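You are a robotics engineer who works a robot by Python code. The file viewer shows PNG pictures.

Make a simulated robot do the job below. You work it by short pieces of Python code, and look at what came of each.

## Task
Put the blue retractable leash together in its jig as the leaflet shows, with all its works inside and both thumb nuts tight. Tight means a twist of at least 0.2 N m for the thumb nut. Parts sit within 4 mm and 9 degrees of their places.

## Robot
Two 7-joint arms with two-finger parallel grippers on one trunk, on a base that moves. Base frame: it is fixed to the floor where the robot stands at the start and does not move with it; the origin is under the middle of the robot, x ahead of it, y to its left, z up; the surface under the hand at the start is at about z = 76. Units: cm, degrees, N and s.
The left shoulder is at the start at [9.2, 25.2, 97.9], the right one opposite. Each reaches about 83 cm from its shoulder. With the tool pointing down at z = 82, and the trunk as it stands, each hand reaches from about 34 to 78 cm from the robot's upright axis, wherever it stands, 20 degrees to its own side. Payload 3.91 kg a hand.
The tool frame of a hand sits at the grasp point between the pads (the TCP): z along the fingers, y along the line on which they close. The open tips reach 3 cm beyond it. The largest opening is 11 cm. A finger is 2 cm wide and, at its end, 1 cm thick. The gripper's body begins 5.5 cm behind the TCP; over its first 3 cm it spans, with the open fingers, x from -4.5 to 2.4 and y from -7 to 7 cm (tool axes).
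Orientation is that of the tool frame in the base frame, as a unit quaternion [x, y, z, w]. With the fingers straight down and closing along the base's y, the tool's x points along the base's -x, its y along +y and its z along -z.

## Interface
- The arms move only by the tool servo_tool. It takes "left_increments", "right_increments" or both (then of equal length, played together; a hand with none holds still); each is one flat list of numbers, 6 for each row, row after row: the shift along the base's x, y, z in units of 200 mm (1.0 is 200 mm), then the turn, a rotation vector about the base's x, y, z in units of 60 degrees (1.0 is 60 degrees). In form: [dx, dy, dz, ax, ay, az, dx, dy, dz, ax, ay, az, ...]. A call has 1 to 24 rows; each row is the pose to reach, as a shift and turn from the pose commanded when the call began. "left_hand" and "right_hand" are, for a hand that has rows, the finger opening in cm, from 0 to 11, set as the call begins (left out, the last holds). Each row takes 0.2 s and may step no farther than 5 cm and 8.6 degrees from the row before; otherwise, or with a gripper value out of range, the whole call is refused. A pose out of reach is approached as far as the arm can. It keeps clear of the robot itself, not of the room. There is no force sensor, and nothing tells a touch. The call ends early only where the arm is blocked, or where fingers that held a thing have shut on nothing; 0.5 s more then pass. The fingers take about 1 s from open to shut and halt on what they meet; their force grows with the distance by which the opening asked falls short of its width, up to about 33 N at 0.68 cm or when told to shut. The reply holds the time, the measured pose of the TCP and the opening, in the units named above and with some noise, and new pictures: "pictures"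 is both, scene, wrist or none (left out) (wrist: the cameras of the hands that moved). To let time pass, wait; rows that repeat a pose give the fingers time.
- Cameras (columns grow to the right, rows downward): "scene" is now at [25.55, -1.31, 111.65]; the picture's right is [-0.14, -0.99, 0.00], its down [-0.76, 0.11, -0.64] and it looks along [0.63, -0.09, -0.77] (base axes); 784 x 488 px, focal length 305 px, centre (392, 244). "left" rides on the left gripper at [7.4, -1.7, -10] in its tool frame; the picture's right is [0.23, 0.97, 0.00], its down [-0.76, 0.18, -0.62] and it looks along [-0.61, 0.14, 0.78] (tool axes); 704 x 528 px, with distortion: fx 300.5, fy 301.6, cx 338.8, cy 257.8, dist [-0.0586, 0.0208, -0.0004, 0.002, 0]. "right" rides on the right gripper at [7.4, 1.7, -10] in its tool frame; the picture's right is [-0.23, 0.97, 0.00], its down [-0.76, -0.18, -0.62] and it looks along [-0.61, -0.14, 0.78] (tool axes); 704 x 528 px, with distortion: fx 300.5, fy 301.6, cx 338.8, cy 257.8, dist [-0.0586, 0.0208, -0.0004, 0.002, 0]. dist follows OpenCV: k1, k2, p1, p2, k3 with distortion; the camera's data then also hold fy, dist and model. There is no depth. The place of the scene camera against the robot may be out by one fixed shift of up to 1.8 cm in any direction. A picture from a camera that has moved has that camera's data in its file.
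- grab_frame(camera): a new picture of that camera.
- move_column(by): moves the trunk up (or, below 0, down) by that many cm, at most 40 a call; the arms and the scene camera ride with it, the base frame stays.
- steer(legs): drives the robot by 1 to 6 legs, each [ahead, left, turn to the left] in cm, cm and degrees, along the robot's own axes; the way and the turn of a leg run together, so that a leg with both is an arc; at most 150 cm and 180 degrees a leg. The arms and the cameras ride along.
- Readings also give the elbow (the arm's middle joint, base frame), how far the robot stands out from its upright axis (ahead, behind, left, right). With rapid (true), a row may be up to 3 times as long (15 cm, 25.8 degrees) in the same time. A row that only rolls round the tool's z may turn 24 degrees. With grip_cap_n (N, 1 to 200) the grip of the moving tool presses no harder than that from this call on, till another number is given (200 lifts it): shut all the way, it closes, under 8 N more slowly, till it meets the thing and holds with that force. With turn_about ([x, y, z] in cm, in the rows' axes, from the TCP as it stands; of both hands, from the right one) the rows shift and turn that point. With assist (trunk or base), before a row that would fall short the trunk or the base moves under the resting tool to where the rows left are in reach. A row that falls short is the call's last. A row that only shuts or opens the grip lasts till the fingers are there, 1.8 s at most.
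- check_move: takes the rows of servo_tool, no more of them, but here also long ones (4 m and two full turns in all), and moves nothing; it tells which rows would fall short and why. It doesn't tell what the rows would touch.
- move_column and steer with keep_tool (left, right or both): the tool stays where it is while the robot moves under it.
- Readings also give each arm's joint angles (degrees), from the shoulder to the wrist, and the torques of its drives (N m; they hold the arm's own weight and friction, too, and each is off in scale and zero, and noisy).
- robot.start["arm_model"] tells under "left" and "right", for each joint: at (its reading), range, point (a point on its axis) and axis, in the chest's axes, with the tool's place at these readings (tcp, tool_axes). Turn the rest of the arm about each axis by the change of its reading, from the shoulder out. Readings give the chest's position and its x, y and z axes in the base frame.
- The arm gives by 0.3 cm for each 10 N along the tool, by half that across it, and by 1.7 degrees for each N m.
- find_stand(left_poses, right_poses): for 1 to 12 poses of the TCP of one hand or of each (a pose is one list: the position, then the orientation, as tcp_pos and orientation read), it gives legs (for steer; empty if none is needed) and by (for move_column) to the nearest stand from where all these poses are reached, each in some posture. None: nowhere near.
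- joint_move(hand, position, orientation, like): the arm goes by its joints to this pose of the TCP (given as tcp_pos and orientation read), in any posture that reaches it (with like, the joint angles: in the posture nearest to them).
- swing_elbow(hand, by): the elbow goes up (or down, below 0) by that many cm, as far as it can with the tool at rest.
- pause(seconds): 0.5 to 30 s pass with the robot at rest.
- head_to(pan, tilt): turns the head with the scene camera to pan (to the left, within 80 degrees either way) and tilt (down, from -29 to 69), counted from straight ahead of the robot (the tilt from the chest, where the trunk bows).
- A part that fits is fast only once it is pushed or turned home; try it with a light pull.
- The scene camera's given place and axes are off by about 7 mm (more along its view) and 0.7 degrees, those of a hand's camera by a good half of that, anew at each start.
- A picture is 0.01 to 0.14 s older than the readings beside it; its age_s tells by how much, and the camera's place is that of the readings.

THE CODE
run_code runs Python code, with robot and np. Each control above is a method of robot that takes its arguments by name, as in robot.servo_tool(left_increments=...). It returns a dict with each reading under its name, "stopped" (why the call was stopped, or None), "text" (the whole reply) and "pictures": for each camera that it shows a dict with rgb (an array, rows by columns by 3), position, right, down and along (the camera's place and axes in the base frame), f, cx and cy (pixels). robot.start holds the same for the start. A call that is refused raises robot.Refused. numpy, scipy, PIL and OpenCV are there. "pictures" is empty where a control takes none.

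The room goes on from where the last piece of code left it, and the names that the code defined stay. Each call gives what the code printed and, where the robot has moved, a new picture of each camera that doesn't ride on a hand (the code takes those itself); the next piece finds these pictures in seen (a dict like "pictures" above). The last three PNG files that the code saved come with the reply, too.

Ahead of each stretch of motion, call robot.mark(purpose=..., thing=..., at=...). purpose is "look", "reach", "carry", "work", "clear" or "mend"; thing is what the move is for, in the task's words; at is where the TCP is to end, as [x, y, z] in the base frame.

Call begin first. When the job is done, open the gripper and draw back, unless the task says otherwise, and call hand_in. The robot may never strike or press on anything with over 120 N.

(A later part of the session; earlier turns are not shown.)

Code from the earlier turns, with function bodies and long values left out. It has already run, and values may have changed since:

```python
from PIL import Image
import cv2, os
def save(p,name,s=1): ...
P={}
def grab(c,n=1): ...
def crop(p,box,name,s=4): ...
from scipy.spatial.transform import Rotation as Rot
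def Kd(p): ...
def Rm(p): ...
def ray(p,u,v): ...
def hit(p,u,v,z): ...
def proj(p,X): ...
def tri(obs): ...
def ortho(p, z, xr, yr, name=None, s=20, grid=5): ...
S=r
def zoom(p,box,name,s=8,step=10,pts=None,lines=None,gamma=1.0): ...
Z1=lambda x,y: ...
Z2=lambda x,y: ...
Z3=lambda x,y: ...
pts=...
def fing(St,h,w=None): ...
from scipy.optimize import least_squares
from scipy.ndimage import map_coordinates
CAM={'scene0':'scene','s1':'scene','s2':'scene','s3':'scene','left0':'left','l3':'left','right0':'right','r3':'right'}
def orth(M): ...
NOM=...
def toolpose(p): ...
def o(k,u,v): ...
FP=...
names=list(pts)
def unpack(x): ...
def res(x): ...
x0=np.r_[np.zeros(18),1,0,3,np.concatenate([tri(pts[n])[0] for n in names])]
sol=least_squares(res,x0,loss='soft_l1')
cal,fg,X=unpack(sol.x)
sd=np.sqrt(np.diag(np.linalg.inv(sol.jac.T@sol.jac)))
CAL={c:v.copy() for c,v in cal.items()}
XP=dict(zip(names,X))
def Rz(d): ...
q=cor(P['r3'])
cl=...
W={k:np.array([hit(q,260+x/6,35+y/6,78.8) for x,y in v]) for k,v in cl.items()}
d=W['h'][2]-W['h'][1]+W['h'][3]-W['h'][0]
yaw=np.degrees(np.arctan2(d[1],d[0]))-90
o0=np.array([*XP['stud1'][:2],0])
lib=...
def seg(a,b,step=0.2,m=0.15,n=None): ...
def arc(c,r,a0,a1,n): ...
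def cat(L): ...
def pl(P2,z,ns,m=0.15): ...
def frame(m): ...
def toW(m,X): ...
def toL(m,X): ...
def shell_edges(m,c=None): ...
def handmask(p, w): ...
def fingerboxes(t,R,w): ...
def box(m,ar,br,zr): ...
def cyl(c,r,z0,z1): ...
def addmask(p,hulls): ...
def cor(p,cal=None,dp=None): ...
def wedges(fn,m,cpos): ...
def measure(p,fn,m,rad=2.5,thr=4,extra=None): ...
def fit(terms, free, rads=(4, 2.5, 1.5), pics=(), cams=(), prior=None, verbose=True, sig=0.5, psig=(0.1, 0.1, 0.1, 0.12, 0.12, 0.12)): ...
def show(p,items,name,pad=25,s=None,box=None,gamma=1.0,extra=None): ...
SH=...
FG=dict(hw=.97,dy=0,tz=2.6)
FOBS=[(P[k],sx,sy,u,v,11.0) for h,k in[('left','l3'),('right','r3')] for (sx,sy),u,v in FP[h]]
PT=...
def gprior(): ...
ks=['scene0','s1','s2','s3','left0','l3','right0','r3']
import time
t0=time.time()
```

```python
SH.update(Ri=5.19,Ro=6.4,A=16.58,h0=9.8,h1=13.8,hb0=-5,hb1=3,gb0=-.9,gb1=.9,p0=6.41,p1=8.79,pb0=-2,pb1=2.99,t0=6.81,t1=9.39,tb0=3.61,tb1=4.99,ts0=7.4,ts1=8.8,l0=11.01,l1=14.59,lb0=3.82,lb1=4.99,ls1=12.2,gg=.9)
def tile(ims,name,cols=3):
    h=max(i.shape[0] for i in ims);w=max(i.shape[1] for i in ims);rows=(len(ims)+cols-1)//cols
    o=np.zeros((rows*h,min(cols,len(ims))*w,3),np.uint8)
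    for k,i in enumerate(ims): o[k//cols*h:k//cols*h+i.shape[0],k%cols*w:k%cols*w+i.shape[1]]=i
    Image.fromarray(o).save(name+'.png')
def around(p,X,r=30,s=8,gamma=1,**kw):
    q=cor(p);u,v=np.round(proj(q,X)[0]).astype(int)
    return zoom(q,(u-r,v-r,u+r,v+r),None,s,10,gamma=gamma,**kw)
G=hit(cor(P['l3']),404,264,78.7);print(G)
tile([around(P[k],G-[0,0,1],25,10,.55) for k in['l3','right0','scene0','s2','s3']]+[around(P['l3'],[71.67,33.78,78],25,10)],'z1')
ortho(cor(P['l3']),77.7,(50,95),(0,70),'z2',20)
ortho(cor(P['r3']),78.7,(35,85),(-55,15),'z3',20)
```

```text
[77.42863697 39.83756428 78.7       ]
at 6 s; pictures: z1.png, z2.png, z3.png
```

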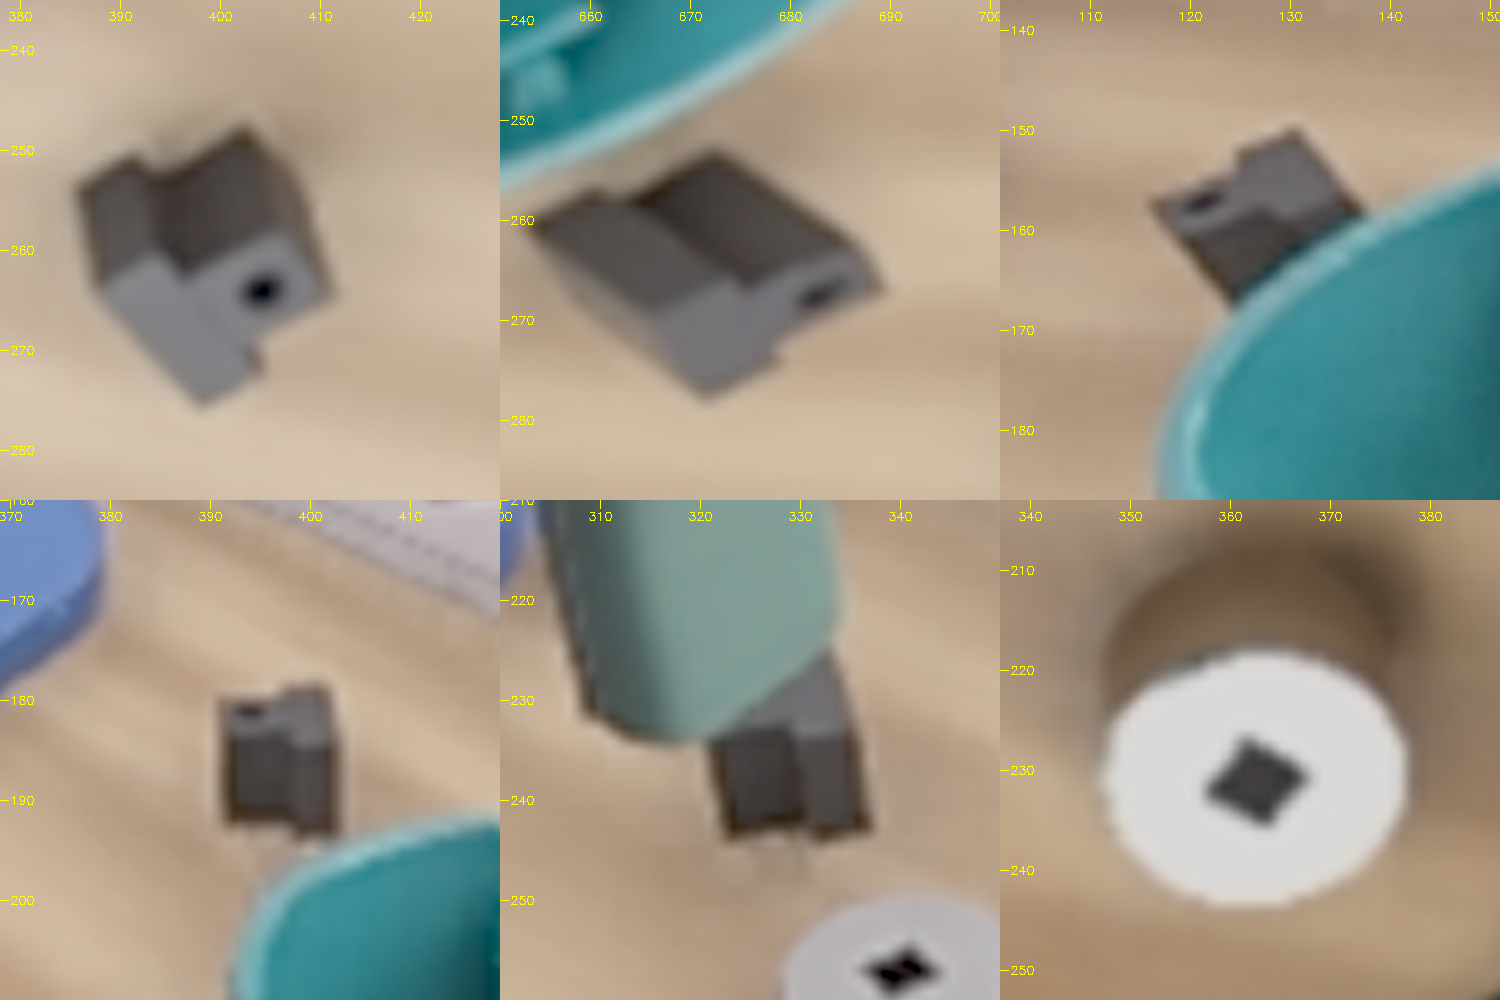

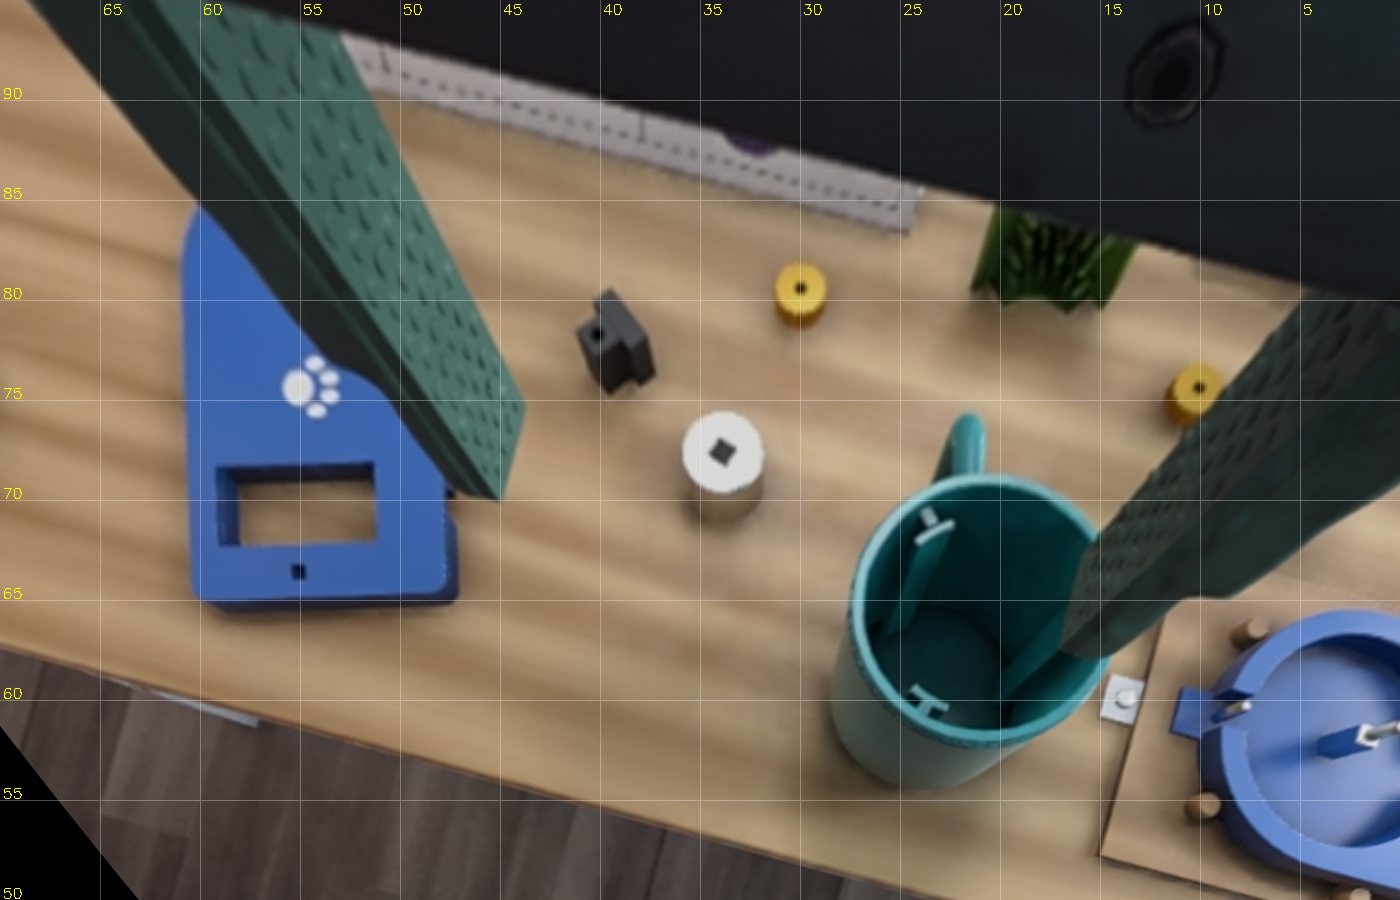

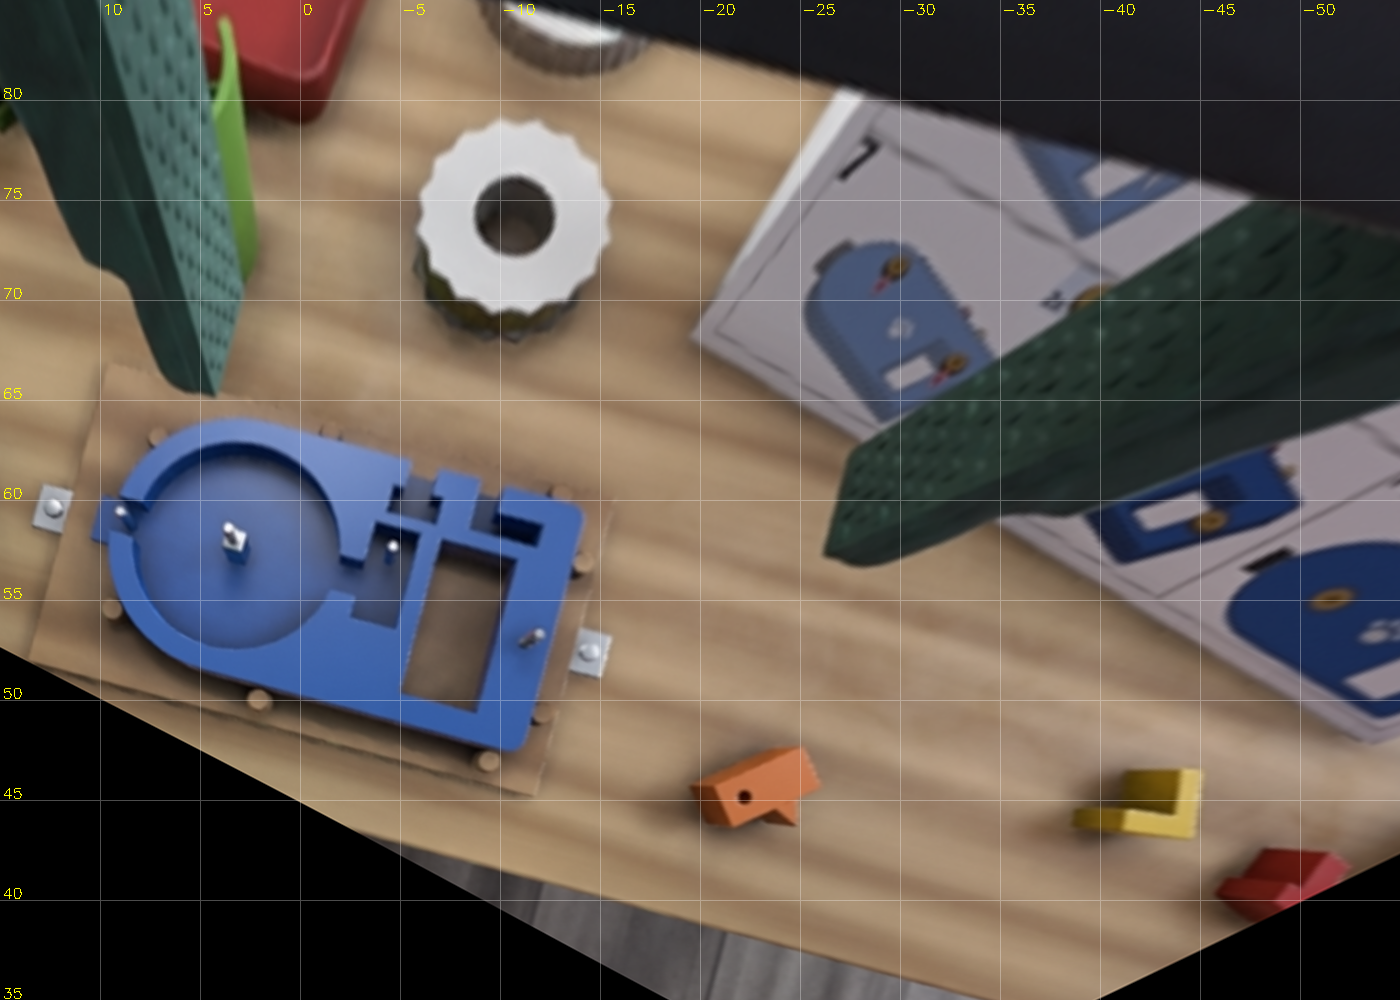

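```python
lib2=r'''
def inpoly(P2,Q):
    x,y=Q[...,0],Q[...,1];ins=np.zeros(x.shape,bool)
    for i in range(len(P2)):
        x1,y1=P2[i];x2,y2=P2[(i+1)%len(P2)]
        ins^=((y1>y)!=(y2>y))&(x<(x2-x1)*(y-y1)/(y2-y1+1e-12)+x1)
    return ins
def visible(P2,X,c):
    d=c-X;f=np.clip(-X[:,2]/d[:,2],0,1)[:,None]*np.linspace(.05,1.08,14)[None]
    Q=X[:,None,:]+f[...,None]*d[:,None,:]
    return (X[:,2]>-1e-6)|~inpoly(P2,Q).any(1)
def prism(P2,h,ns,c,more=()):
    L=pl(P2,0,ns,.12)+pl(P2,-h,[max(1,n//2) for n in ns],.15)+[seg([*a,0],[*a,-h],n=6,m=.25) for a in P2]+list(more)
    X,T=cat(L);return X,T,visible(P2,X,c)
def guideP(m): return [(m['a1'],-m['w']),(m['a1'],m['w']),(m['a0'],m['w']),(m['a0'],m['fw']),(m['fa'],m['fw']),(m['fa'],-m['fw']),(m['a0'],-m['fw']),(m['a0'],-m['w'])]
def guide_e(m,c): return prism(guideP(m),m['h'],[8,8,2,6,12,6,2,8],c,[arc([0,0,0],m['r'],0,330,12)])
def pawlP(m): return [(m['w'],m['b0']),(m['w'],m['b1']),(-m['w'],m['b1']),(-m['w'],m['t1']),(m['ta'],m['tb']),(-m['w'],m['t0']),(-m['w'],m['b0'])]
def pawl_e(m,c): return prism(pawlP(m),m['h'],[20,10,10,7,7,5,10],c,[arc([0,0,0],m['r'],0,330,12)])
def yelP(m): return [(0,0),(m['la'],0),(m['la'],m['wb']),(m['wa'],m['wb']),(m['wa'],m['lb']),(0,m['lb'])]
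def yel_e(m,c): return prism(yelP(m),m['h'],[15,5,10,10,5,15],c)
def redP(m): return [(-m['w'],0),(m['w'],0),(m['w'],m['d']),(m['sw'],m['d']),(m['sw'],m['lb']),(-m['sw'],m['lb']),(-m['sw'],m['d']),(-m['w'],m['d'])]
def red_e(m,c): return prism(redP(m),m['h'],[12,6,3,10,6,10,3,6],c)
def cylE(r,h,c,n=36,bottom=True):
    az=np.degrees(np.arctan2(c[1],c[0]));da=np.degrees(np.arccos(min(.99,r/np.hypot(c[0],c[1]))))
    L=[arc([0,0,0],r,0,360-360/n,n)]
    if bottom: L.append(arc([0,0,-h],r,az-da*.9,az+da*.9,n//3))
    for s in(1,-1):
        a=np.radians(az+s*da);L.append(seg([r*np.cos(a),r*np.sin(a),0],[r*np.cos(a),r*np.sin(a),-h],n=5,m=.2))
    return L
def drum_e(m,c):
    s=m['s'];return cat(cylE(m['r'],m['h'],c)+pl([(s,-s),(s,s),(-s,s),(-s,-s)],0,[6]*4,.15))
def nut_e(m,c): return cat(cylE(m['r'],m['h'],c)+[arc([0,0,0],m['ri'],0,330,12)])
def spool_e(m,c): return arc([0,0,0],m['ri'],0,354,60)
def circ_e(m,c): return arc([0,0,0],m['r'],0,354,60)
def cover_e(m,c):
    g=SH;Ro=g['Ro'];s=m['s'];s1=m['s1'];A=m['A']
    L=[arc([0,0,0],Ro,92,268,40),seg([0,-Ro,0],[A-1.2,-Ro,0],n=30),seg([A,-Ro+1.2,0],[A,Ro-1.2,0],n=25),seg([0,Ro,0],[A-1.2,Ro,0],n=30)]
    L+=pl([(g['h0'],g['hb0']),(g['h1'],g['hb0']),(g['h1'],g['hb1']),(g['h0'],g['hb1'])],0,[10,20,10,20])
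    L+=pl([(15.2+s,-1-s),(15.2+s,-1+s),(15.2-s,-1+s),(15.2-s,-1-s)],0,[3]*4)+pl([(s1,-s1),(s1,s1),(-s1,s1),(-s1,-s1)],0,[3]*4)
    return cat(L)
'''
exec(lib2)
DR=dict(x=71.67,y=33.78,z=78.8,yaw=-30,r=1.9,h=2.6,s=.52)
GU=dict(x=77.43,y=39.84,z=78.7,yaw=121,a1=.7,a0=-.8,w=.8,fw=1.2,fa=-2,r=.33,h=2.6)
PW=dict(x=45.16,y=-22.26,z=78.7,yaw=26,w=1.1,b0=-3.6,b1=1.1,t1=-1.1,t0=-2.5,ta=-2.4,tb=-1.7,r=.35,h=2.6)
YE=dict(x=43.1,y=-44.75,z=78.7,yaw=-4,la=3.4,lb=3.5,wa=1,wb=1,h=2.6)
q=cor(P['right0']);rp=[hit(q,270-x/6-.5,220-y/6-.5,78.7) for x,y in[(1424,328),(1557,372),(1430,197),(1494,215)]];print(np.round(rp,2))
d=rp[1]-rp[0];c=(rp[0]+rp[1])/2
RD=dict(x=c[0],y=c[1],z=78.7,yaw=np.degrees(np.arctan2(d[1],d[0])),w=1.2,d=1.2,sw=.6,lb=3.7,h=2.6)
SP=dict(x=74.15,y=-10.75,z=78.75,yaw=0,ri=2.0)
N1=dict(x=75.8,y=9.9,z=77.4,yaw=0,r=1.25,h=1.2,ri=.28);N2=dict(N1,x=80.86,y=30)
CV=dict(x=81.7,y=54.7,z=77.7,yaw=182,s=.35,s1=.35,A=16.58)
MUG=dict(x=60.5,y=23.5,z=88,yaw=0,r=5.2)
print(tri([(cor(P['l3']),255.5,170.5),(cor(P['s3']),373,290),(cor(P['scene0']),162,175),(cor(P['s2']),425,211)]))
def T_(ks,fn,m): return [(P[k],fn,m) for k in ks]
fit(T_(['l3','s3'],drum_e,DR),[(DR,list(DR))],rads=(2,1.5))
fit(T_(['l3','right0','s2'],guide_e,GU),[(GU,list(GU))],rads=(2,1.5,1.5))
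for fn,m in[(pawl_e,PW),(yel_e,YE),(red_e,RD)]:
    fit(T_(['r3','right0','s1','scene0'],fn,m),[(m,list(m))],rads=(2.5,1.5,1.5))
fit(T_(['r3','l3','s1','scene0','s2','s3'],spool_e,SP),[(SP,['x','y','z','ri'])],rads=(2.5,1.5))
fit(T_(['l3','s3','scene0'],cover_e,CV),[(CV,['x','y','z','yaw','A'])],rads=(2.5,1.5))
def sh(k,fn,m,r=32,s=8,gamma=.8,more=[]):
    u,v=np.round(proj(cor(P[k]),wedges(fn,m,cor(P[k])['position'])[0].mean(0))[0]).astype(int)
    return show(P[k],[(fn,m)]+more,None,s=s,box=(u-r,v-r,u+r,v+r),gamma=gamma)
tile([sh('l3',drum_e,DR),sh('l3',guide_e,GU),sh('r3',pawl_e,PW),sh('right0',yel_e,YE),sh('right0',red_e,RD),sh('s3',cover_e,CV,64,4)],'z1')
```

```text
[[ 39.89 -48.62  78.7 ]
 [ 38.49 -50.56  78.7 ]
 [ 42.31 -51.33  78.7 ]
 [ 41.63 -52.37  78.7 ]]
(array([60.46700526, 23.40774457, 86.0320933 ]), [array([-1.6,  3.5]), array([-0.9,  2.3]), array([ 0.8, -0.2]), array([-1.4, -0.3])])
 n/med: [('l3', 81, 0.1), ('s3', 73, 0.15)]
   x=71.73(0.03) y=33.81(0.01) z=78.72(0.04) yaw=-33.40(3.00) r=1.94(0.01) h=2.62(0.08) s=0.49(0.01)
 n/med: [('l3', 101, 0.12), ('right0', 97, 0.18), ('s2', 107, 0.23)]
   x=77.40(0.03) y=39.87(0.02) z=78.71(0.02) yaw=127.59(0.41) a1=0.76(0.03) a0=-0.79(0.03) w=0.82(0.02) fw=1.45(0.02) fa=-1.94(0.03) r=0.27(0.02) h=2.46(0.03)
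 n/med: [('r3', 120, 0.1), ('right0', 121, 0.21), ('s1', 122, 0.1), ('scene0', 121, 0.23)]
   x=45.15(0.01) y=-22.26(0.02) z=78.63(0.02) yaw=24.63(0.16) w=1.14(0.00) b0=-3.73(0.02) b1=1.16(0.02) t1=-1.16(0.03) t0=-2.43(0.04) ta=-2.41(0.01) tb=-1.76(0.03) r=0.31(0.01) h=2.50(0.03)
 n/med: [('r3', 97, 0.17), ('right0', 96, 0.3), ('s1', 94, 0.17), ('scene0', 95, 0.48)]
   x=43.07(0.01) y=-44.84(0.03) z=78.60(0.02) yaw=-7.15(0.31) la=3.39(0.02) lb=3.57(0.03) wa=1.06(0.01) wb=1.08(0.02) h=2.56(0.03)
 n/med: [('r3', 55, 0.21), ('right0', 93, 0.31), ('s1', 90, 0.23), ('scene0', 74, 0.63)]
   x=39.14(0.01) y=-49.82(0.04) z=78.60(0.03) yaw=-128.08(0.37) w=1.19(0.01) d=1.26(0.02) sw=0.63(0.01) lb=3.63(0.02) h=2.50(0.02)
 n/med: [('r3', 60, 0.07), ('l3', 35, 0.11), ('s1', 60, 0.09), ('scene0', 60, 0.15), ('s2', 60, 0.11), ('s3', 60, 0.14)]
   x=74.17(0.02) y=-10.71(0.01) z=78.74(0.02) ri=2.00(0.01)
 n/med: [('l3', 137, 0.1), ('s3', 209, 0.11), ('scene0', 125, 0.14)]
   x=81.73(0.02) y=54.75(0.02) z=77.53(0.02) yaw=181.96(0.07) A=16.49(0.01)
at 6 s; pictures: z1.png
```

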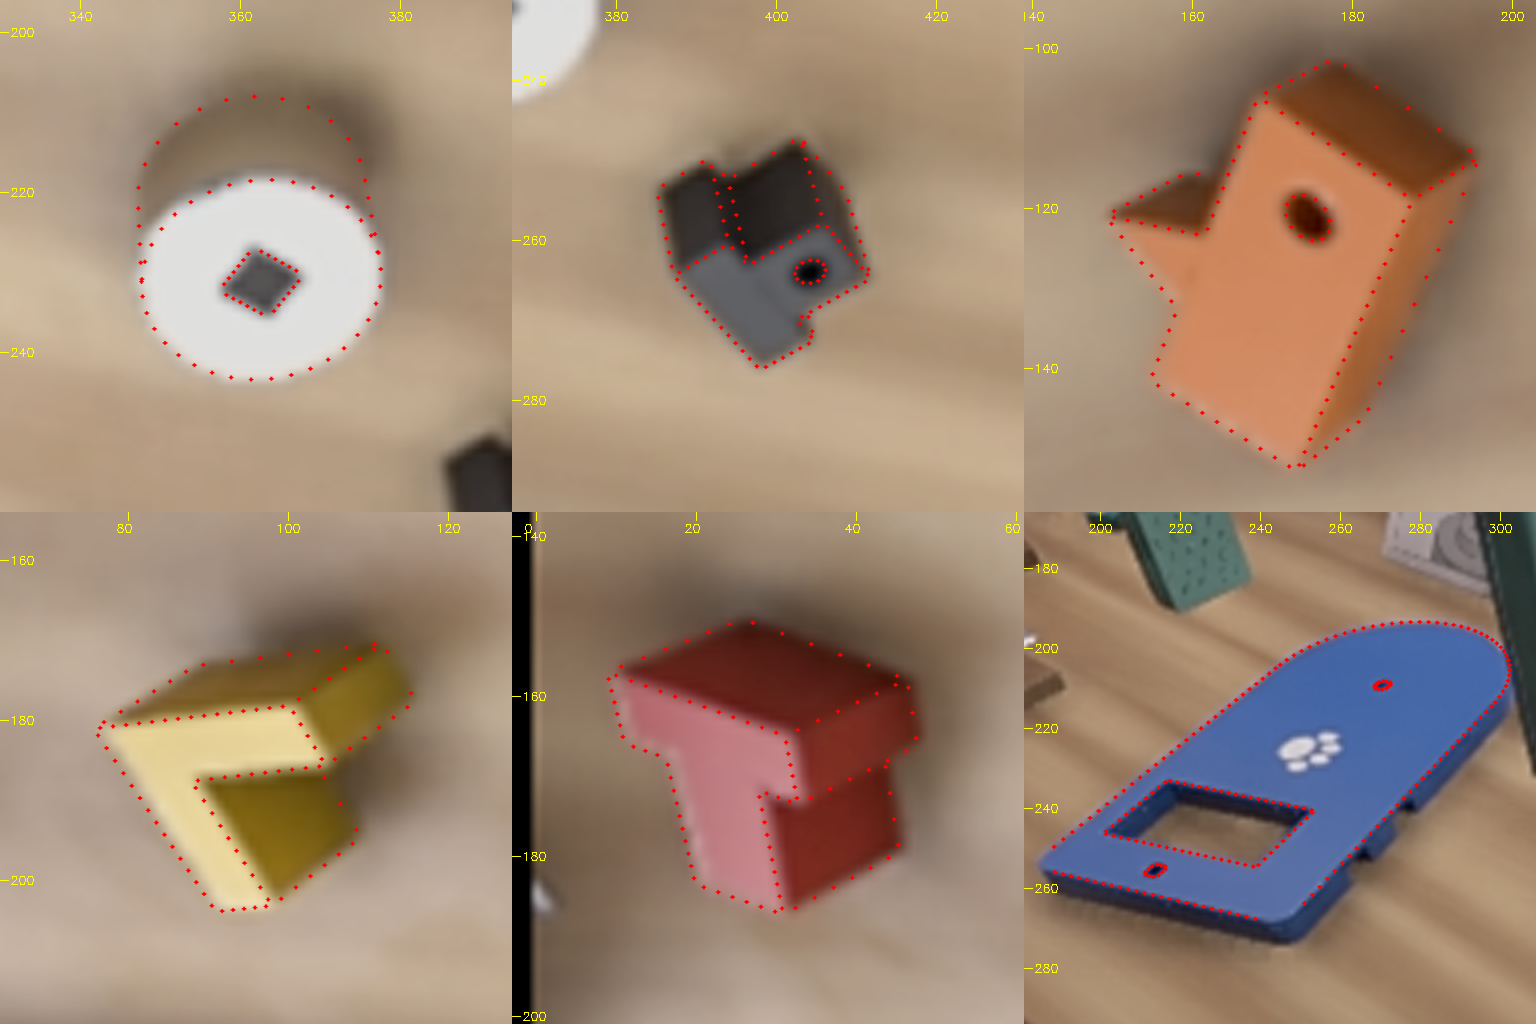

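```python
MUG.update(x=60.5,y=23.4,z=86.1,r=5.0)
fit(T_(['l3','s3','scene0','s2'],circ_e,MUG),[(MUG,['x','y','z','r'])],rads=(4,2.5,1.5))
C=lambda k:cor(P[k])
print('leaf L top right',tri([(C('s3'),469.5,64),(C('s2'),538,52.5)]),hit(C('s3'),417.5,232,76.1),hit(C('s3'),271,175,76.1))
a=hit(C('s1'),283,273,76.1);b=hit(C('s1'),496,248,76.1);print(a,b)
# top-left corner: on the ray, square to the bottom edge
w=ray(C('s1'),259.5,103.5);o_=C('s1')['position'];d=(b-a)/np.linalg.norm(b-a);t=((a-o_)@d)/(w@d);print('leaf R top left',o_+t*w)
print('liner1',tri([(C('s3'),561,244.5),(C('s2'),586.5,204),(C('scene0'),327,104.5)]),tri([(C('s3'),527.5,265.5),(C('s2'),553,213),(C('scene0'),301,124.5),(C('s1'),47,309.5)]))
print('liner2',tri([(C('s3'),434,200.5),(C('s2'),487.3,164.5),(C('scene0'),221,96)]),tri([(C('s3'),478,210),(C('s2'),523,174),(C('scene0'),260,96)]))
def post_e(m,c):
    s=m['s'];return prism([(s,-s),(s,s),(-s,s),(-s,-s)],m['h'],[5]*4,c)
PO=dict(x=SH['x'],y=SH['y'],z=79.6,yaw=SH['yaw'],s=.44,h=2.5)
fit(T_(['l3','s3','r3','s1'],post_e,PO),[(PO,list(PO))],rads=(2,1.5))
tile([sh(k,post_e,PO,24,10) for k in['l3','s3','r3','s1']]+[sh('l3',circ_e,MUG,60,4),sh('s3',circ_e,MUG,60,4)],'z1')
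mot=r'''
def Rtool(psi): return Rot.from_euler('z',psi,degrees=True)*Rot.from_quat([0,1,0,0])
def psi_of(R):
    M=R.as_matrix();return np.degrees(np.arctan2(-M[0,1],M[1,1]))
def plan(h,way,dpsi=0,tilt=(0,0),v=3.5,w=7.5,rnd=3.0,span=(0,1),n=None,ramp=3):
    # smooth path through the waypoints (corners rounded), with ease in and out
    W=np.array([CMD[h][0]]+[np.array(a,float) for a in way]);Q=[W[0]]
    for i in range(1,len(W)-1):
        a=W[i-1]-W[i];b=W[i+1]-W[i];la=np.linalg.norm(a);lb=np.linalg.norm(b)
        r=rnd[i-1] if hasattr(rnd,'__len__') else rnd
        A=W[i]+a/la*min(r,la*(.5 if i>1 else .8));B=W[i]+b/lb*min(r,lb*(.5 if i<len(W)-2 else .8))
        for t in np.linspace(0,1,12): Q.append((1-t)**2*A+2*t*(1-t)*W[i]+t*t*B)
    Q=np.array(Q+[W[-1]]);s=np.r_[0,np.cumsum(np.linalg.norm(np.diff(Q,axis=0),axis=1)+1e-9)]
    f=np.linspace(0,1,600);pos=np.stack([np.interp(f*s[-1],s,Q[:,k]) for k in range(3)],1)
    g=np.clip((f-span[0])/(span[1]-span[0]),0,1);g=.5*g+.5*(3*g*g-2*g**3)
    ang=np.hypot(dpsi,np.linalg.norm(tilt))
    c=np.r_[0,np.cumsum(((np.diff(f)*s[-1]/v)**6+(np.diff(g)*ang/w)**6)**(1/6)+1e-12)]
    N=n or max(1,int(np.ceil(c[-1]+min(ramp,1+c[-1]))))
    k=min(ramp,N//2);sp=np.minimum(1,np.minimum(np.arange(1,N+1),np.arange(N,0,-1))/(k+1))
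    u=np.cumsum(sp)/sp.sum()*c[-1];rows=[]
    for ui in u:
        gi=np.interp(ui,c,g);R=Rot.from_rotvec(np.radians([tilt[0]*gi,tilt[1]*gi,0]))*Rot.from_euler('z',dpsi*gi,degrees=True)
        rows.append((np.array([np.interp(ui,c,pos[:,j]) for j in range(3)]),R*CMD[h][1]))
    return rows
def incs(h,rows):
    p0,R0=CMD[h];return [float(x) for p,R in rows for x in list((p-p0)/20)+list(np.degrees((R*R0.inv()).as_rotvec())/60)]
def check(**rows):
    r=robot.check_move(**{h+'_increments':incs(h,v if len(v)<=24 else v[::-2][::-1]) for h,v in rows.items()});print(r['text'])
def report(r,hs):
    for h in hs:
        R=Rot.from_quat(r[h+'_orientation'])
        print(h,'cmd',CMD[h][0].round(2),round(psi_of(CMD[h][1]),2),'read-cmd',(np.array(r[h+'_tcp_pos'])-CMD[h][0]).round(2),np.degrees((R*CMD[h][1].inv()).as_rotvec()).round(2),'w',r[h+'_grip_width'])
        print('   q',r[h+'_joint angles'],'tau',r[h+'_joint torques'],'elbow',r[h+'_elbow'])
    print('   t',r['time_s'],'stopped',r['stopped'],'chest',r['chest position'])
def run(left=None,right=None,quiet=False,**kw):
    global S
    rows={h:list(v) for h,v in[('left',left),('right',right)] if v is not None}
    N=max(len(v) for v in rows.values())
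    for v in rows.values(): v+=[v[-1]]*(N-len(v))
    for i in range(0,N,24):
        r=robot.servo_tool(**{h+'_increments':incs(h,v[i:i+24]) for h,v in rows.items()},**kw);S=r
        kw={k:v for k,v in kw.items() if not k.endswith('_hand')}
        for h,v in rows.items():
            CMD[h]=v[i:i+24][-1];LOG.append((h,CMD[h],{k:x for k,x in r.items() if k!='pictures'}))
        if r['stopped']: print('STOPPED',r['text']);break
    if not quiet: report(r,rows)
    return r
def hold(h,n=1): return [CMD[h]]*n
def snap(c,name,n=5):
    p=grab(c,n);p['cam']=c;p['name']=name;P[name]=p
    if c!='scene': p['w']=S[c+'_grip_width'];p['cmd']=CMD[c];p['tcp']=np.array(S[c+'_tcp_pos'])
    p['hands']={h:(CMD[h][0]+BIAS[h],CMD[h][1].as_matrix(),S[h+'_grip_width']) for h in CMD}
    addmask(p,[])
    for h,(t,R,w) in p['hands'].items():
        if h!=c: addmask(p,fingerboxes(t,R,w)+[np.array([[x,y,z] for x in(-4.5,2.6) for y in(-7.3,7.3) for z in(-5.4,-12)])@R.T+t])
    return p
'''
exec(mot)
CMD={'left':(np.array([56.95,30.9,101.04]),Rtool(-14.8)),'right':(np.array([52.45,-5.02,104.58]),Rtool(-14.8))};LOG=[];BIAS={h:np.zeros(3) for h in CMD}
Lr=plan('left',[[71.73,33.81,95],[71.73,33.81,85.5]],dpsi=24.8,rnd=7,n=12)
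Rr=plan('right',[[73.5,-11,94]],dpsi=5,n=12)
check(left=Lr,right=Rr)
check(left=[(np.array(p),Rtool(a)) for p,a in[([71.73,33.81,90],10),([71.73,33.81,79.7],10),([71.73,33.81,94],10),([57.7,3.2,94],28),([57.7,3.2,80.6],28)]],right=[(np.array(p),Rtool(a)) for p,a in[([73.5,-11,94],-10)]*4+[([74.2,-10.7,80.5],-10)]])
```

```text
n/med: [('l3', 41, 0.44), ('s3', 54, 0.36), ('scene0', 56, 0.51), ('s2', 57, 0.35)]
   x=60.48(0.01) y=23.47(0.01) z=86.36(0.02) r=4.88(0.01)
leaf L top right (array([ 98.75606072,  20.25297099, 102.56339794]), [array([ 0., -0.]), array([-0.,  0.])]) [85.48525836 24.37323273 76.1       ] [97.00003734 66.03195461 76.1       ]
[ 70.12845452 -20.91179115  76.1       ] [ 48.12605692 -56.97746677  76.1       ]
leaf R top left [ 82.26911856 -28.31838239 102.57536596]
liner1 (array([76.26571676,  2.69756256, 85.89386626]), [array([-0.3, -0.1]), array([0.9, 0.1]), array([-0.4,  0.2])]) (array([71.10287268,  6.73085784, 85.59039745]), [array([ 0.6, -0.5]), array([-0.3,  0.4]), array([-0.3, -0. ]), array([0.2, 0.1])])
liner2 (array([82.84805476, 21.21905922, 85.41311614]), [array([ 0.5, -0.5]), array([ 0.3, -0.5]), array([-0.3,  1.2])]) (array([81.17169047, 14.05880772, 85.92239133]), [array([0. , 0.2]), array([-0.3, -0.1]), array([ 0.2, -0.2])])
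 n/med: [('l3', 41, 0.26), ('s3', 38, 0.17), ('r3', 41, 0.34), ('s1', 42, 0.16)]
   x=57.76(0.01) y=3.22(0.01) z=79.55(0.02) yaw=-105.38(0.98) s=0.47(0.00) h=2.43(0.04)
every row is in reach
left hand would fall short: row 4, 5 (row 4: joint 2 at its end (1 is at the shoulder); short by 12.6 cm and 6.0 degrees; the last pose is in reach with the trunk moved by 5.0 cm; with assist the robot looks for a place from which the rows are in reach)
at 6 s; pictures: scene, z1.png
```

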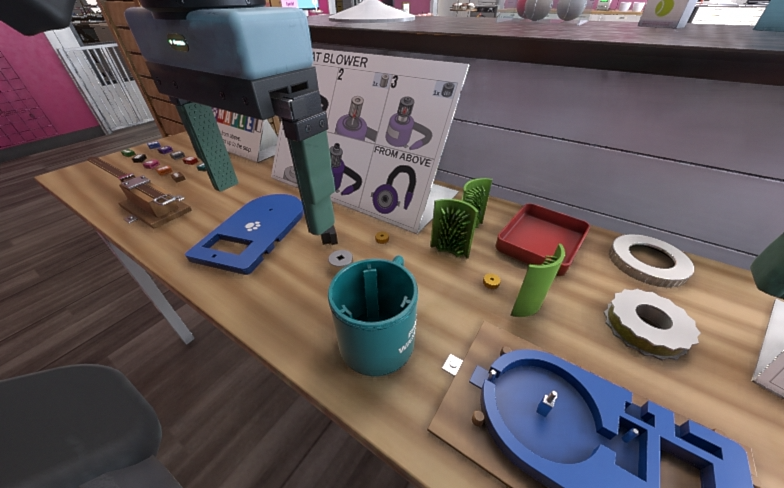

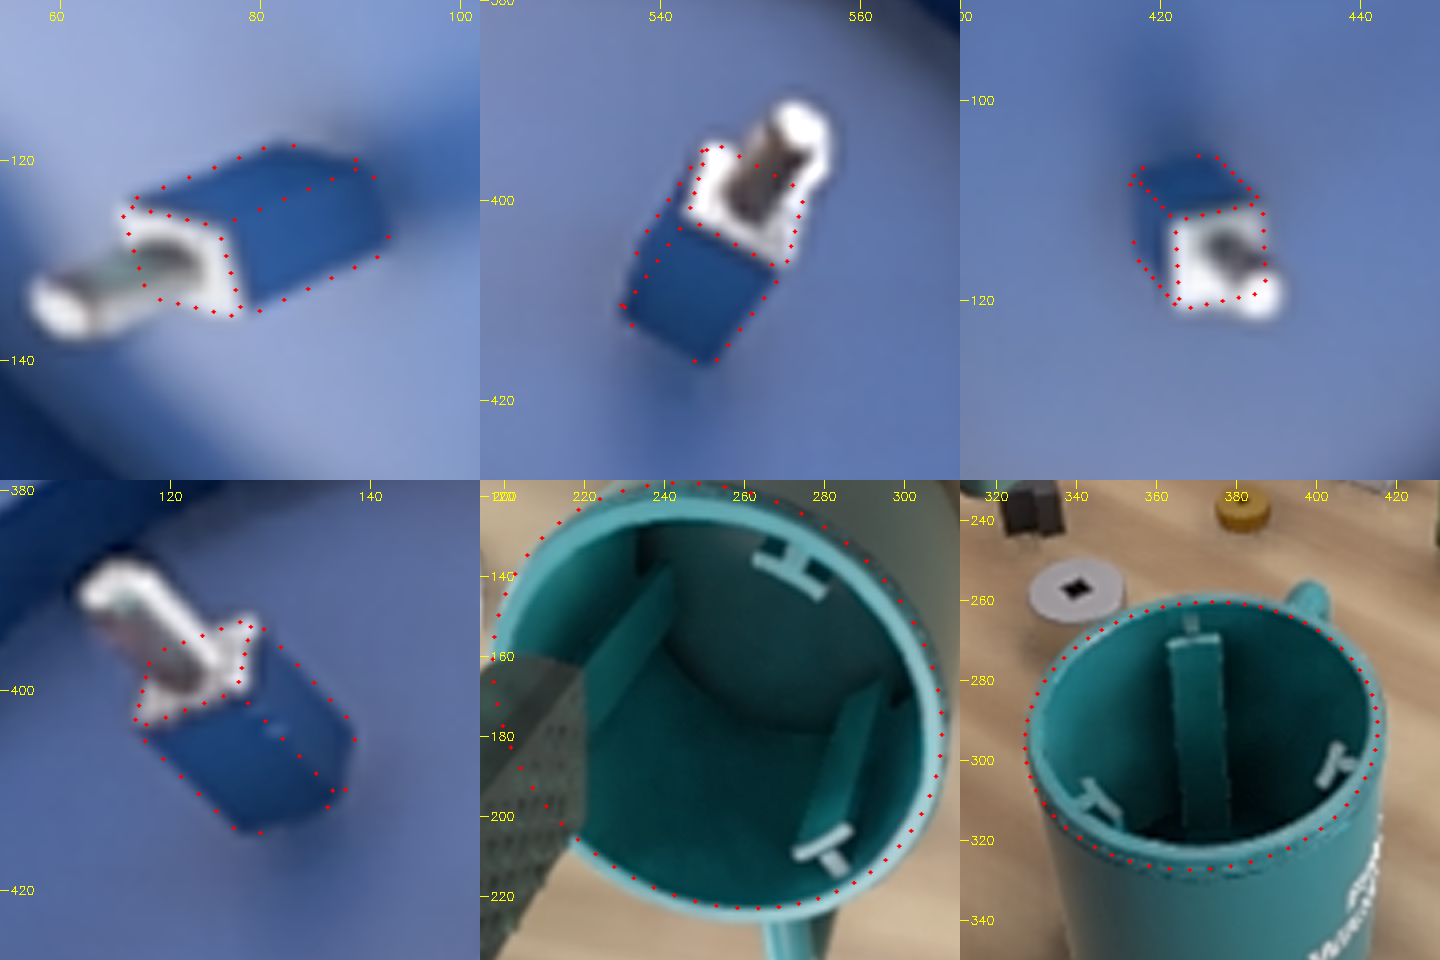

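```python
AM=robot.start['arm_model']
def chest(St): return np.array(St['chest position']),orth(np.array(St['chest axes'])).T
def rod(a,t):
    K=np.array([[0,-a[2],a[1]],[a[2],0,-a[0]],[-a[1],a[0],0]]);return np.eye(3)+np.sin(t)*K+(1-np.cos(t))*K@K
AX={h:np.array(AM[h]['axis'])/np.linalg.norm(AM[h]['axis'],axis=1)[:,None] for h in AM}
def fk(h,q,ch=None):
    m=AM[h];t,R=ch or CH;pts_=[];ax=[]
    for i in range(7):
        p=np.array(m['point'][i]);pts_.append(R@p+t);ax.append(R@AX[h][i])
        Ri=rod(AX[h][i],np.radians(q[i]-m['at'][i]));t=t+R@(p-Ri@p);R=R@Ri
    return R@np.array(m['tcp'])+t,R@orth(np.array(m['tool_axes'])).T,np.array(pts_),np.array(ax)
CH=chest(S)
for h in AM:
    t,R,pp,_=fk(h,S[h+'_joint angles']);print(t.round(2),Rot.from_matrix(R).as_quat().round(3),pp[3].round(1),S[h+'_elbow'])
def ik(h,pos,R,q0,ez=None,it=80):
    q=np.array(q0,float);lim=np.array(AM[h]['range'])
    for _ in range(it):
        t,Rt,pp,ax=fk(h,q)
        e=np.r_[(np.array(pos)-t)/20,(R*Rot.from_matrix(Rt).inv()).as_rotvec()]
        J=np.r_[np.cross(ax,t-pp).T/20,ax.T]
        if ez is not None:
            Je=np.cross(ax,pp[3]-pp)[:,2]/20;Je[3:]=0;J=np.r_[J,Je[None]];e=np.r_[e,(ez-pp[3][2])/20]
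        if np.linalg.norm(e)<1e-4: break
        dq=np.degrees(J.T@np.linalg.solve(J@J.T+1e-3*np.eye(len(e)),e));q+=dq*min(1,20/abs(dq).max())
    q=(q+180)%360-180
    return q,np.linalg.norm(e),np.minimum(q-lim[:,0],lim[:,1]-q).min()
np.set_printoptions(suppress=True,linewidth=200)
for nm,pos,a in[('drum hi',[71.7,33.8,95],10),('drum',[71.7,33.8,79.7],10),('jig hi',[57.7,3.2,94],28),('jig',[57.7,3.2,80.6],28),('cover',[66.5,54,79],90),('coverjig',[53.8,-11.5,82],165),('coverjig hi',[53.8,-11.5,92],165),('nut2',[81,30,79],0),('nut1',[75.8,10,79],40)]:
    for ez in(90,96,102,108,114):
        q,e,mg=ik('left',pos,Rtool(a),[110,35,-70,90,-10,90,-100],ez);print(nm,ez,q.round(0),round(e,3),round(mg),fk('left',q)[2][3].round(0))
```

```text
[ 56.94  30.97 100.98] [ 0.128  0.992  0.    -0.   ] [ 43.7  58.8 118.4] [43.73, 58.4, 118.26]
[ 52.31  -4.96 104.56] [ 0.129  0.992 -0.    -0.001] [ 41.8 -30.2 109.3] [41.57, -30.47, 109.47]
drum hi 90 [ 104.   37.  -24.  101. -105.  143. -111.] 0.0 -28 [59. 49. 90.]
drum hi 96 [ 117.   51.  -47.  101.  -90.  126. -108.] 0.0 -11 [57. 54. 96.]
drum hi 102 [ 136.   57.  -74.  101.  -80.  112. -109.] 0.0 3 [ 55.  57. 102.]
drum hi 108 [ 159.   57. -104.  101.  -71.   99. -112.] 0.0 11 [ 53.  58. 108.]
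drum hi 114 [ 177.   51. -131.  101.  -61.   87. -118.] 0.0 -7 [ 51.  57. 114.]
drum 90 [  99.   57.  -52.  108. -100.  107. -111.] 0.0 8 [54. 58. 90.]
drum 96 [ 119.   61.  -79.  108.  -92.   95. -109.] 0.0 20 [54. 59. 96.]
drum 102 [ 143.   61. -108.  108.  -84.   83. -110.] 0.0 27 [ 54.  59. 102.]
drum 108 [ 161.   55. -134.  108.  -75.   71. -112.] 0.0 9 [ 54.  57. 108.]
drum 114 [ 173.   44. -154.  108.  -64.   58. -118.] 0.0 -7 [ 53.  53. 114.]
jig hi 90 [ 109.   -5.  -41.   98. -108.  140.  -51.] 0.0 -25 [59. 24. 90.]
jig hi 96 [121.   5. -56.  98. -92. 124. -47.] 0.0 -9 [62. 29. 96.]
jig hi 102 [132.  11. -70.  98. -81. 110. -48.] 0.0 5 [ 62.  32. 102.]
jig hi 108 [144.  14. -84.  98. -72.  98. -51.] 0.0 17 [ 61.  33. 108.]
jig hi 114 [157.  13. -98.  98. -61.  85. -56.] 0.0 13 [ 58.  34. 114.]
jig 90 [ 111.   12.  -70.  104. -101.  109.  -49.] 0.0 6 [61. 32. 90.]
jig 96 [123.  14. -83. 104. -92.  97. -48.] 0.0 18 [62. 33. 96.]
jig 102 [135.  14. -95. 104. -84.  85. -48.] 0.0 30 [ 62.  34. 102.]
jig 108 [ 146.   12. -108.  104.  -74.   73.  -51.] 0.0 24 [ 61.  33. 108.]
jig 114 [ 158.    6. -121.  104.  -62.   59.  -56.] 0.0 12 [ 58.  31. 114.]
cover 90 [  34.   75.   15.  111. -100.  106.  -57.] 0.0 9 [40. 67. 90.]
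cover 96 [  5.  86.  35. 111. -92.  94. -56.] 0.0 21 [39. 69. 96.]
cover 102 [ 51.  98. -20. 111. -85.  82. -56.] 0.0 33 [ 39.  68. 102.]
cover 108 [-144.   71.  166.  111.  -77.   70.  -59.] 0.0 -78 [ 40.  67. 108.]
cover 114 [-152.   58.  163.  111.  -66.   56.  -64.] 0.0 -86 [ 42.  63. 114.]
coverjig 90 [ 110.  -17.  -65.   76. -115.  113.   83.] 0.0 2 [55. 17. 90.]
coverjig 96 [123. -13. -79.  76. -97. 100.  87.] 0.0 10 [57. 19. 96.]
coverjig 102 [135. -12. -93.  76. -81.  87.  87.] 0.0 11 [ 57.  19. 102.]
coverjig 108 [ 147.  -14. -108.   76.  -64.   74.   83.] 0.0 9 [ 55.  19. 108.]
coverjig 114 [ 163.  -22. -125.   76.  -38.   61.   71.] 0.0 1 [ 50.  16. 114.]
coverjig hi 90 [ 104.  -36.  -32.   70. -154.  138.   64.] 0.0 -23 [48. 10. 90.]
coverjig hi 96 [ 120.  -21.  -56.   70. -110.  121.   83.] 0.0 -6 [55. 15. 96.]
coverjig hi 102 [133. -15. -72.  70. -90. 107.  86.] 0.0 8 [ 56.  18. 102.]
coverjig hi 108 [145. -13. -88.  70. -72.  94.  84.] 0.0 10 [ 56.  19. 108.]
coverjig hi 114 [ 159.  -14. -105.   70.  -52.   81.   77.] 0.0 9 [ 53.  19. 114.]
nut2 90 [ 106.   42.  -56.   82. -109.  107. -132.] 0.0 8 [59. 50. 90.]
nut2 96 [ 122.   46.  -82.   82.  -94.   94. -130.] 0.0 21 [59. 52. 96.]
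nut2 102 [ 138.   45. -108.   82.  -81.   82. -130.] 0.0 32 [ 59.  51. 102.]
nut2 108 [ 153.   39. -133.   82.  -65.   69. -135.] 0.0 14 [ 59.  49. 108.]
nut2 114 [ 164.   25. -160.   82.  -39.   54. -147.] 0.0 -13 [ 58.  43. 114.]
nut1 90 [ 110.   18.  -63.   77. -111.  107.  -73.] 0.0 8 [62. 36. 90.]
nut1 96 [123.  22. -83.  77. -95.  94. -70.] 0.0 21 [63. 38. 96.]
nut1 102 [ 136.   21. -104.   77.  -80.   82.  -71.] 0.0 33 [ 62.  37. 102.]
nut1 108 [ 148.   16. -125.   77.  -62.   68.  -75.] 0.0 22 [ 61.  35. 108.]
nut1 114 [ 160.    2. -152.   77.  -30.   54.  -91.] 0.0 -5 [ 57.  29. 114.]
at 6 s; pictures: none, as the robot has not moved
```

```python
q0=np.array(S['left_joint angles'])
q1,e,mg=ik('left',[71.2,33.8,93],Rtool(10),[140,57,-80,100,-80,100,-110],105);print(q1.round(1),e,mg)
for f in np.linspace(0,1,11):
    t,R,pp,_=fk('left',q0+(q1-q0)*f);print(t.round(1),R[:,2].round(2),pp[3].round(0))
print(robot.joint_move.__doc__)
```

```text
[ 148.9   59.2  -94.1  103.4  -75.5  101.8 -109.9] 2.2855877549056237e-07 13.227052825349176
[ 56.9  31.  101. ] [-0.  0. -1.] [ 44.  59. 118.]
[ 58.9  36.8 101.9] [ 0.05 -0.07 -1.  ] [ 40.  63. 116.]
[ 60.1  41.7 101.4] [ 0.07 -0.15 -0.99] [ 37.  66. 113.]
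[61.  45.2 99.6] [ 0.08 -0.24 -0.97] [ 36.  68. 108.]
[62.1 46.6 97.1] [ 0.06 -0.32 -0.94] [ 37.  69. 104.]
[63.5 46.2 94.6] [ 0.02 -0.38 -0.92] [ 39.  69. 100.]
[65.2 44.1 92.5] [-0.02 -0.4  -0.91] [42. 68. 98.]
[66.9 41.1 91.3] [-0.06 -0.38 -0.92] [46. 66. 97.]
[68.4 37.8 90.9] [-0.08 -0.3  -0.95] [49. 64. 98.]
[69.8 35.2 91.5] [-0.06 -0.17 -0.98] [ 52.  61. 101.]
[71.2 33.8 93. ] [ 0. -0. -1.] [ 54.  58. 105.]
None
at 6 s; pictures: none, as the robot has not moved
```

```python
robot.mark(purpose="reach",thing="spring drum",at=[71.7,33.8,79.8])
pos=np.array([71.2,33.8,93.])
r=robot.joint_move(hand='left',position=pos.tolist(),orientation=Rtool(10).as_quat().tolist(),like=q1.tolist());S=r
CMD['left']=(pos,Rtool(10));report(r,['left']);LOG.append(('left',CMD['left'],{k:x for k,x in r.items() if k!='pictures'}))
p=snap('left','l4');print(toolpose(p)[0]-pos)
D2=dict(DR)
fit([(p,drum_e,D2)],[(D2,['x','y','yaw','r','s'])],rads=(5,2.5,1.5))
save(p,'l4',2)
tile([sh('l4',drum_e,D2,40,10)],'z1')
```

```text
left cmd [71.2 33.8 93. ] 10.0 read-cmd [0.11 0.01 0.05] [ 0.13 -0.22  0.1 ] w 11.0
   q [144.7, 59.3, -88.4, 103.5, -77.2, 104.1, -109.2] tau [15.47, -3.58, 7.31, -0.63, -0.09, 0.06, -0.03] elbow [54.21, 58.09, 104.27]
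   t 11.0 stopped None chest [21.24, 12.82, 99.03]
[0.0472544  0.13077366 0.11098987]
 n/med: [('l4', 80, 0.08)]
   x=71.69(0.01) y=34.01(0.01) yaw=-34.64(1.80) r=1.94(0.01) s=0.53(0.01)
at 11 s; pictures: scene, l4.png, z1.png
```

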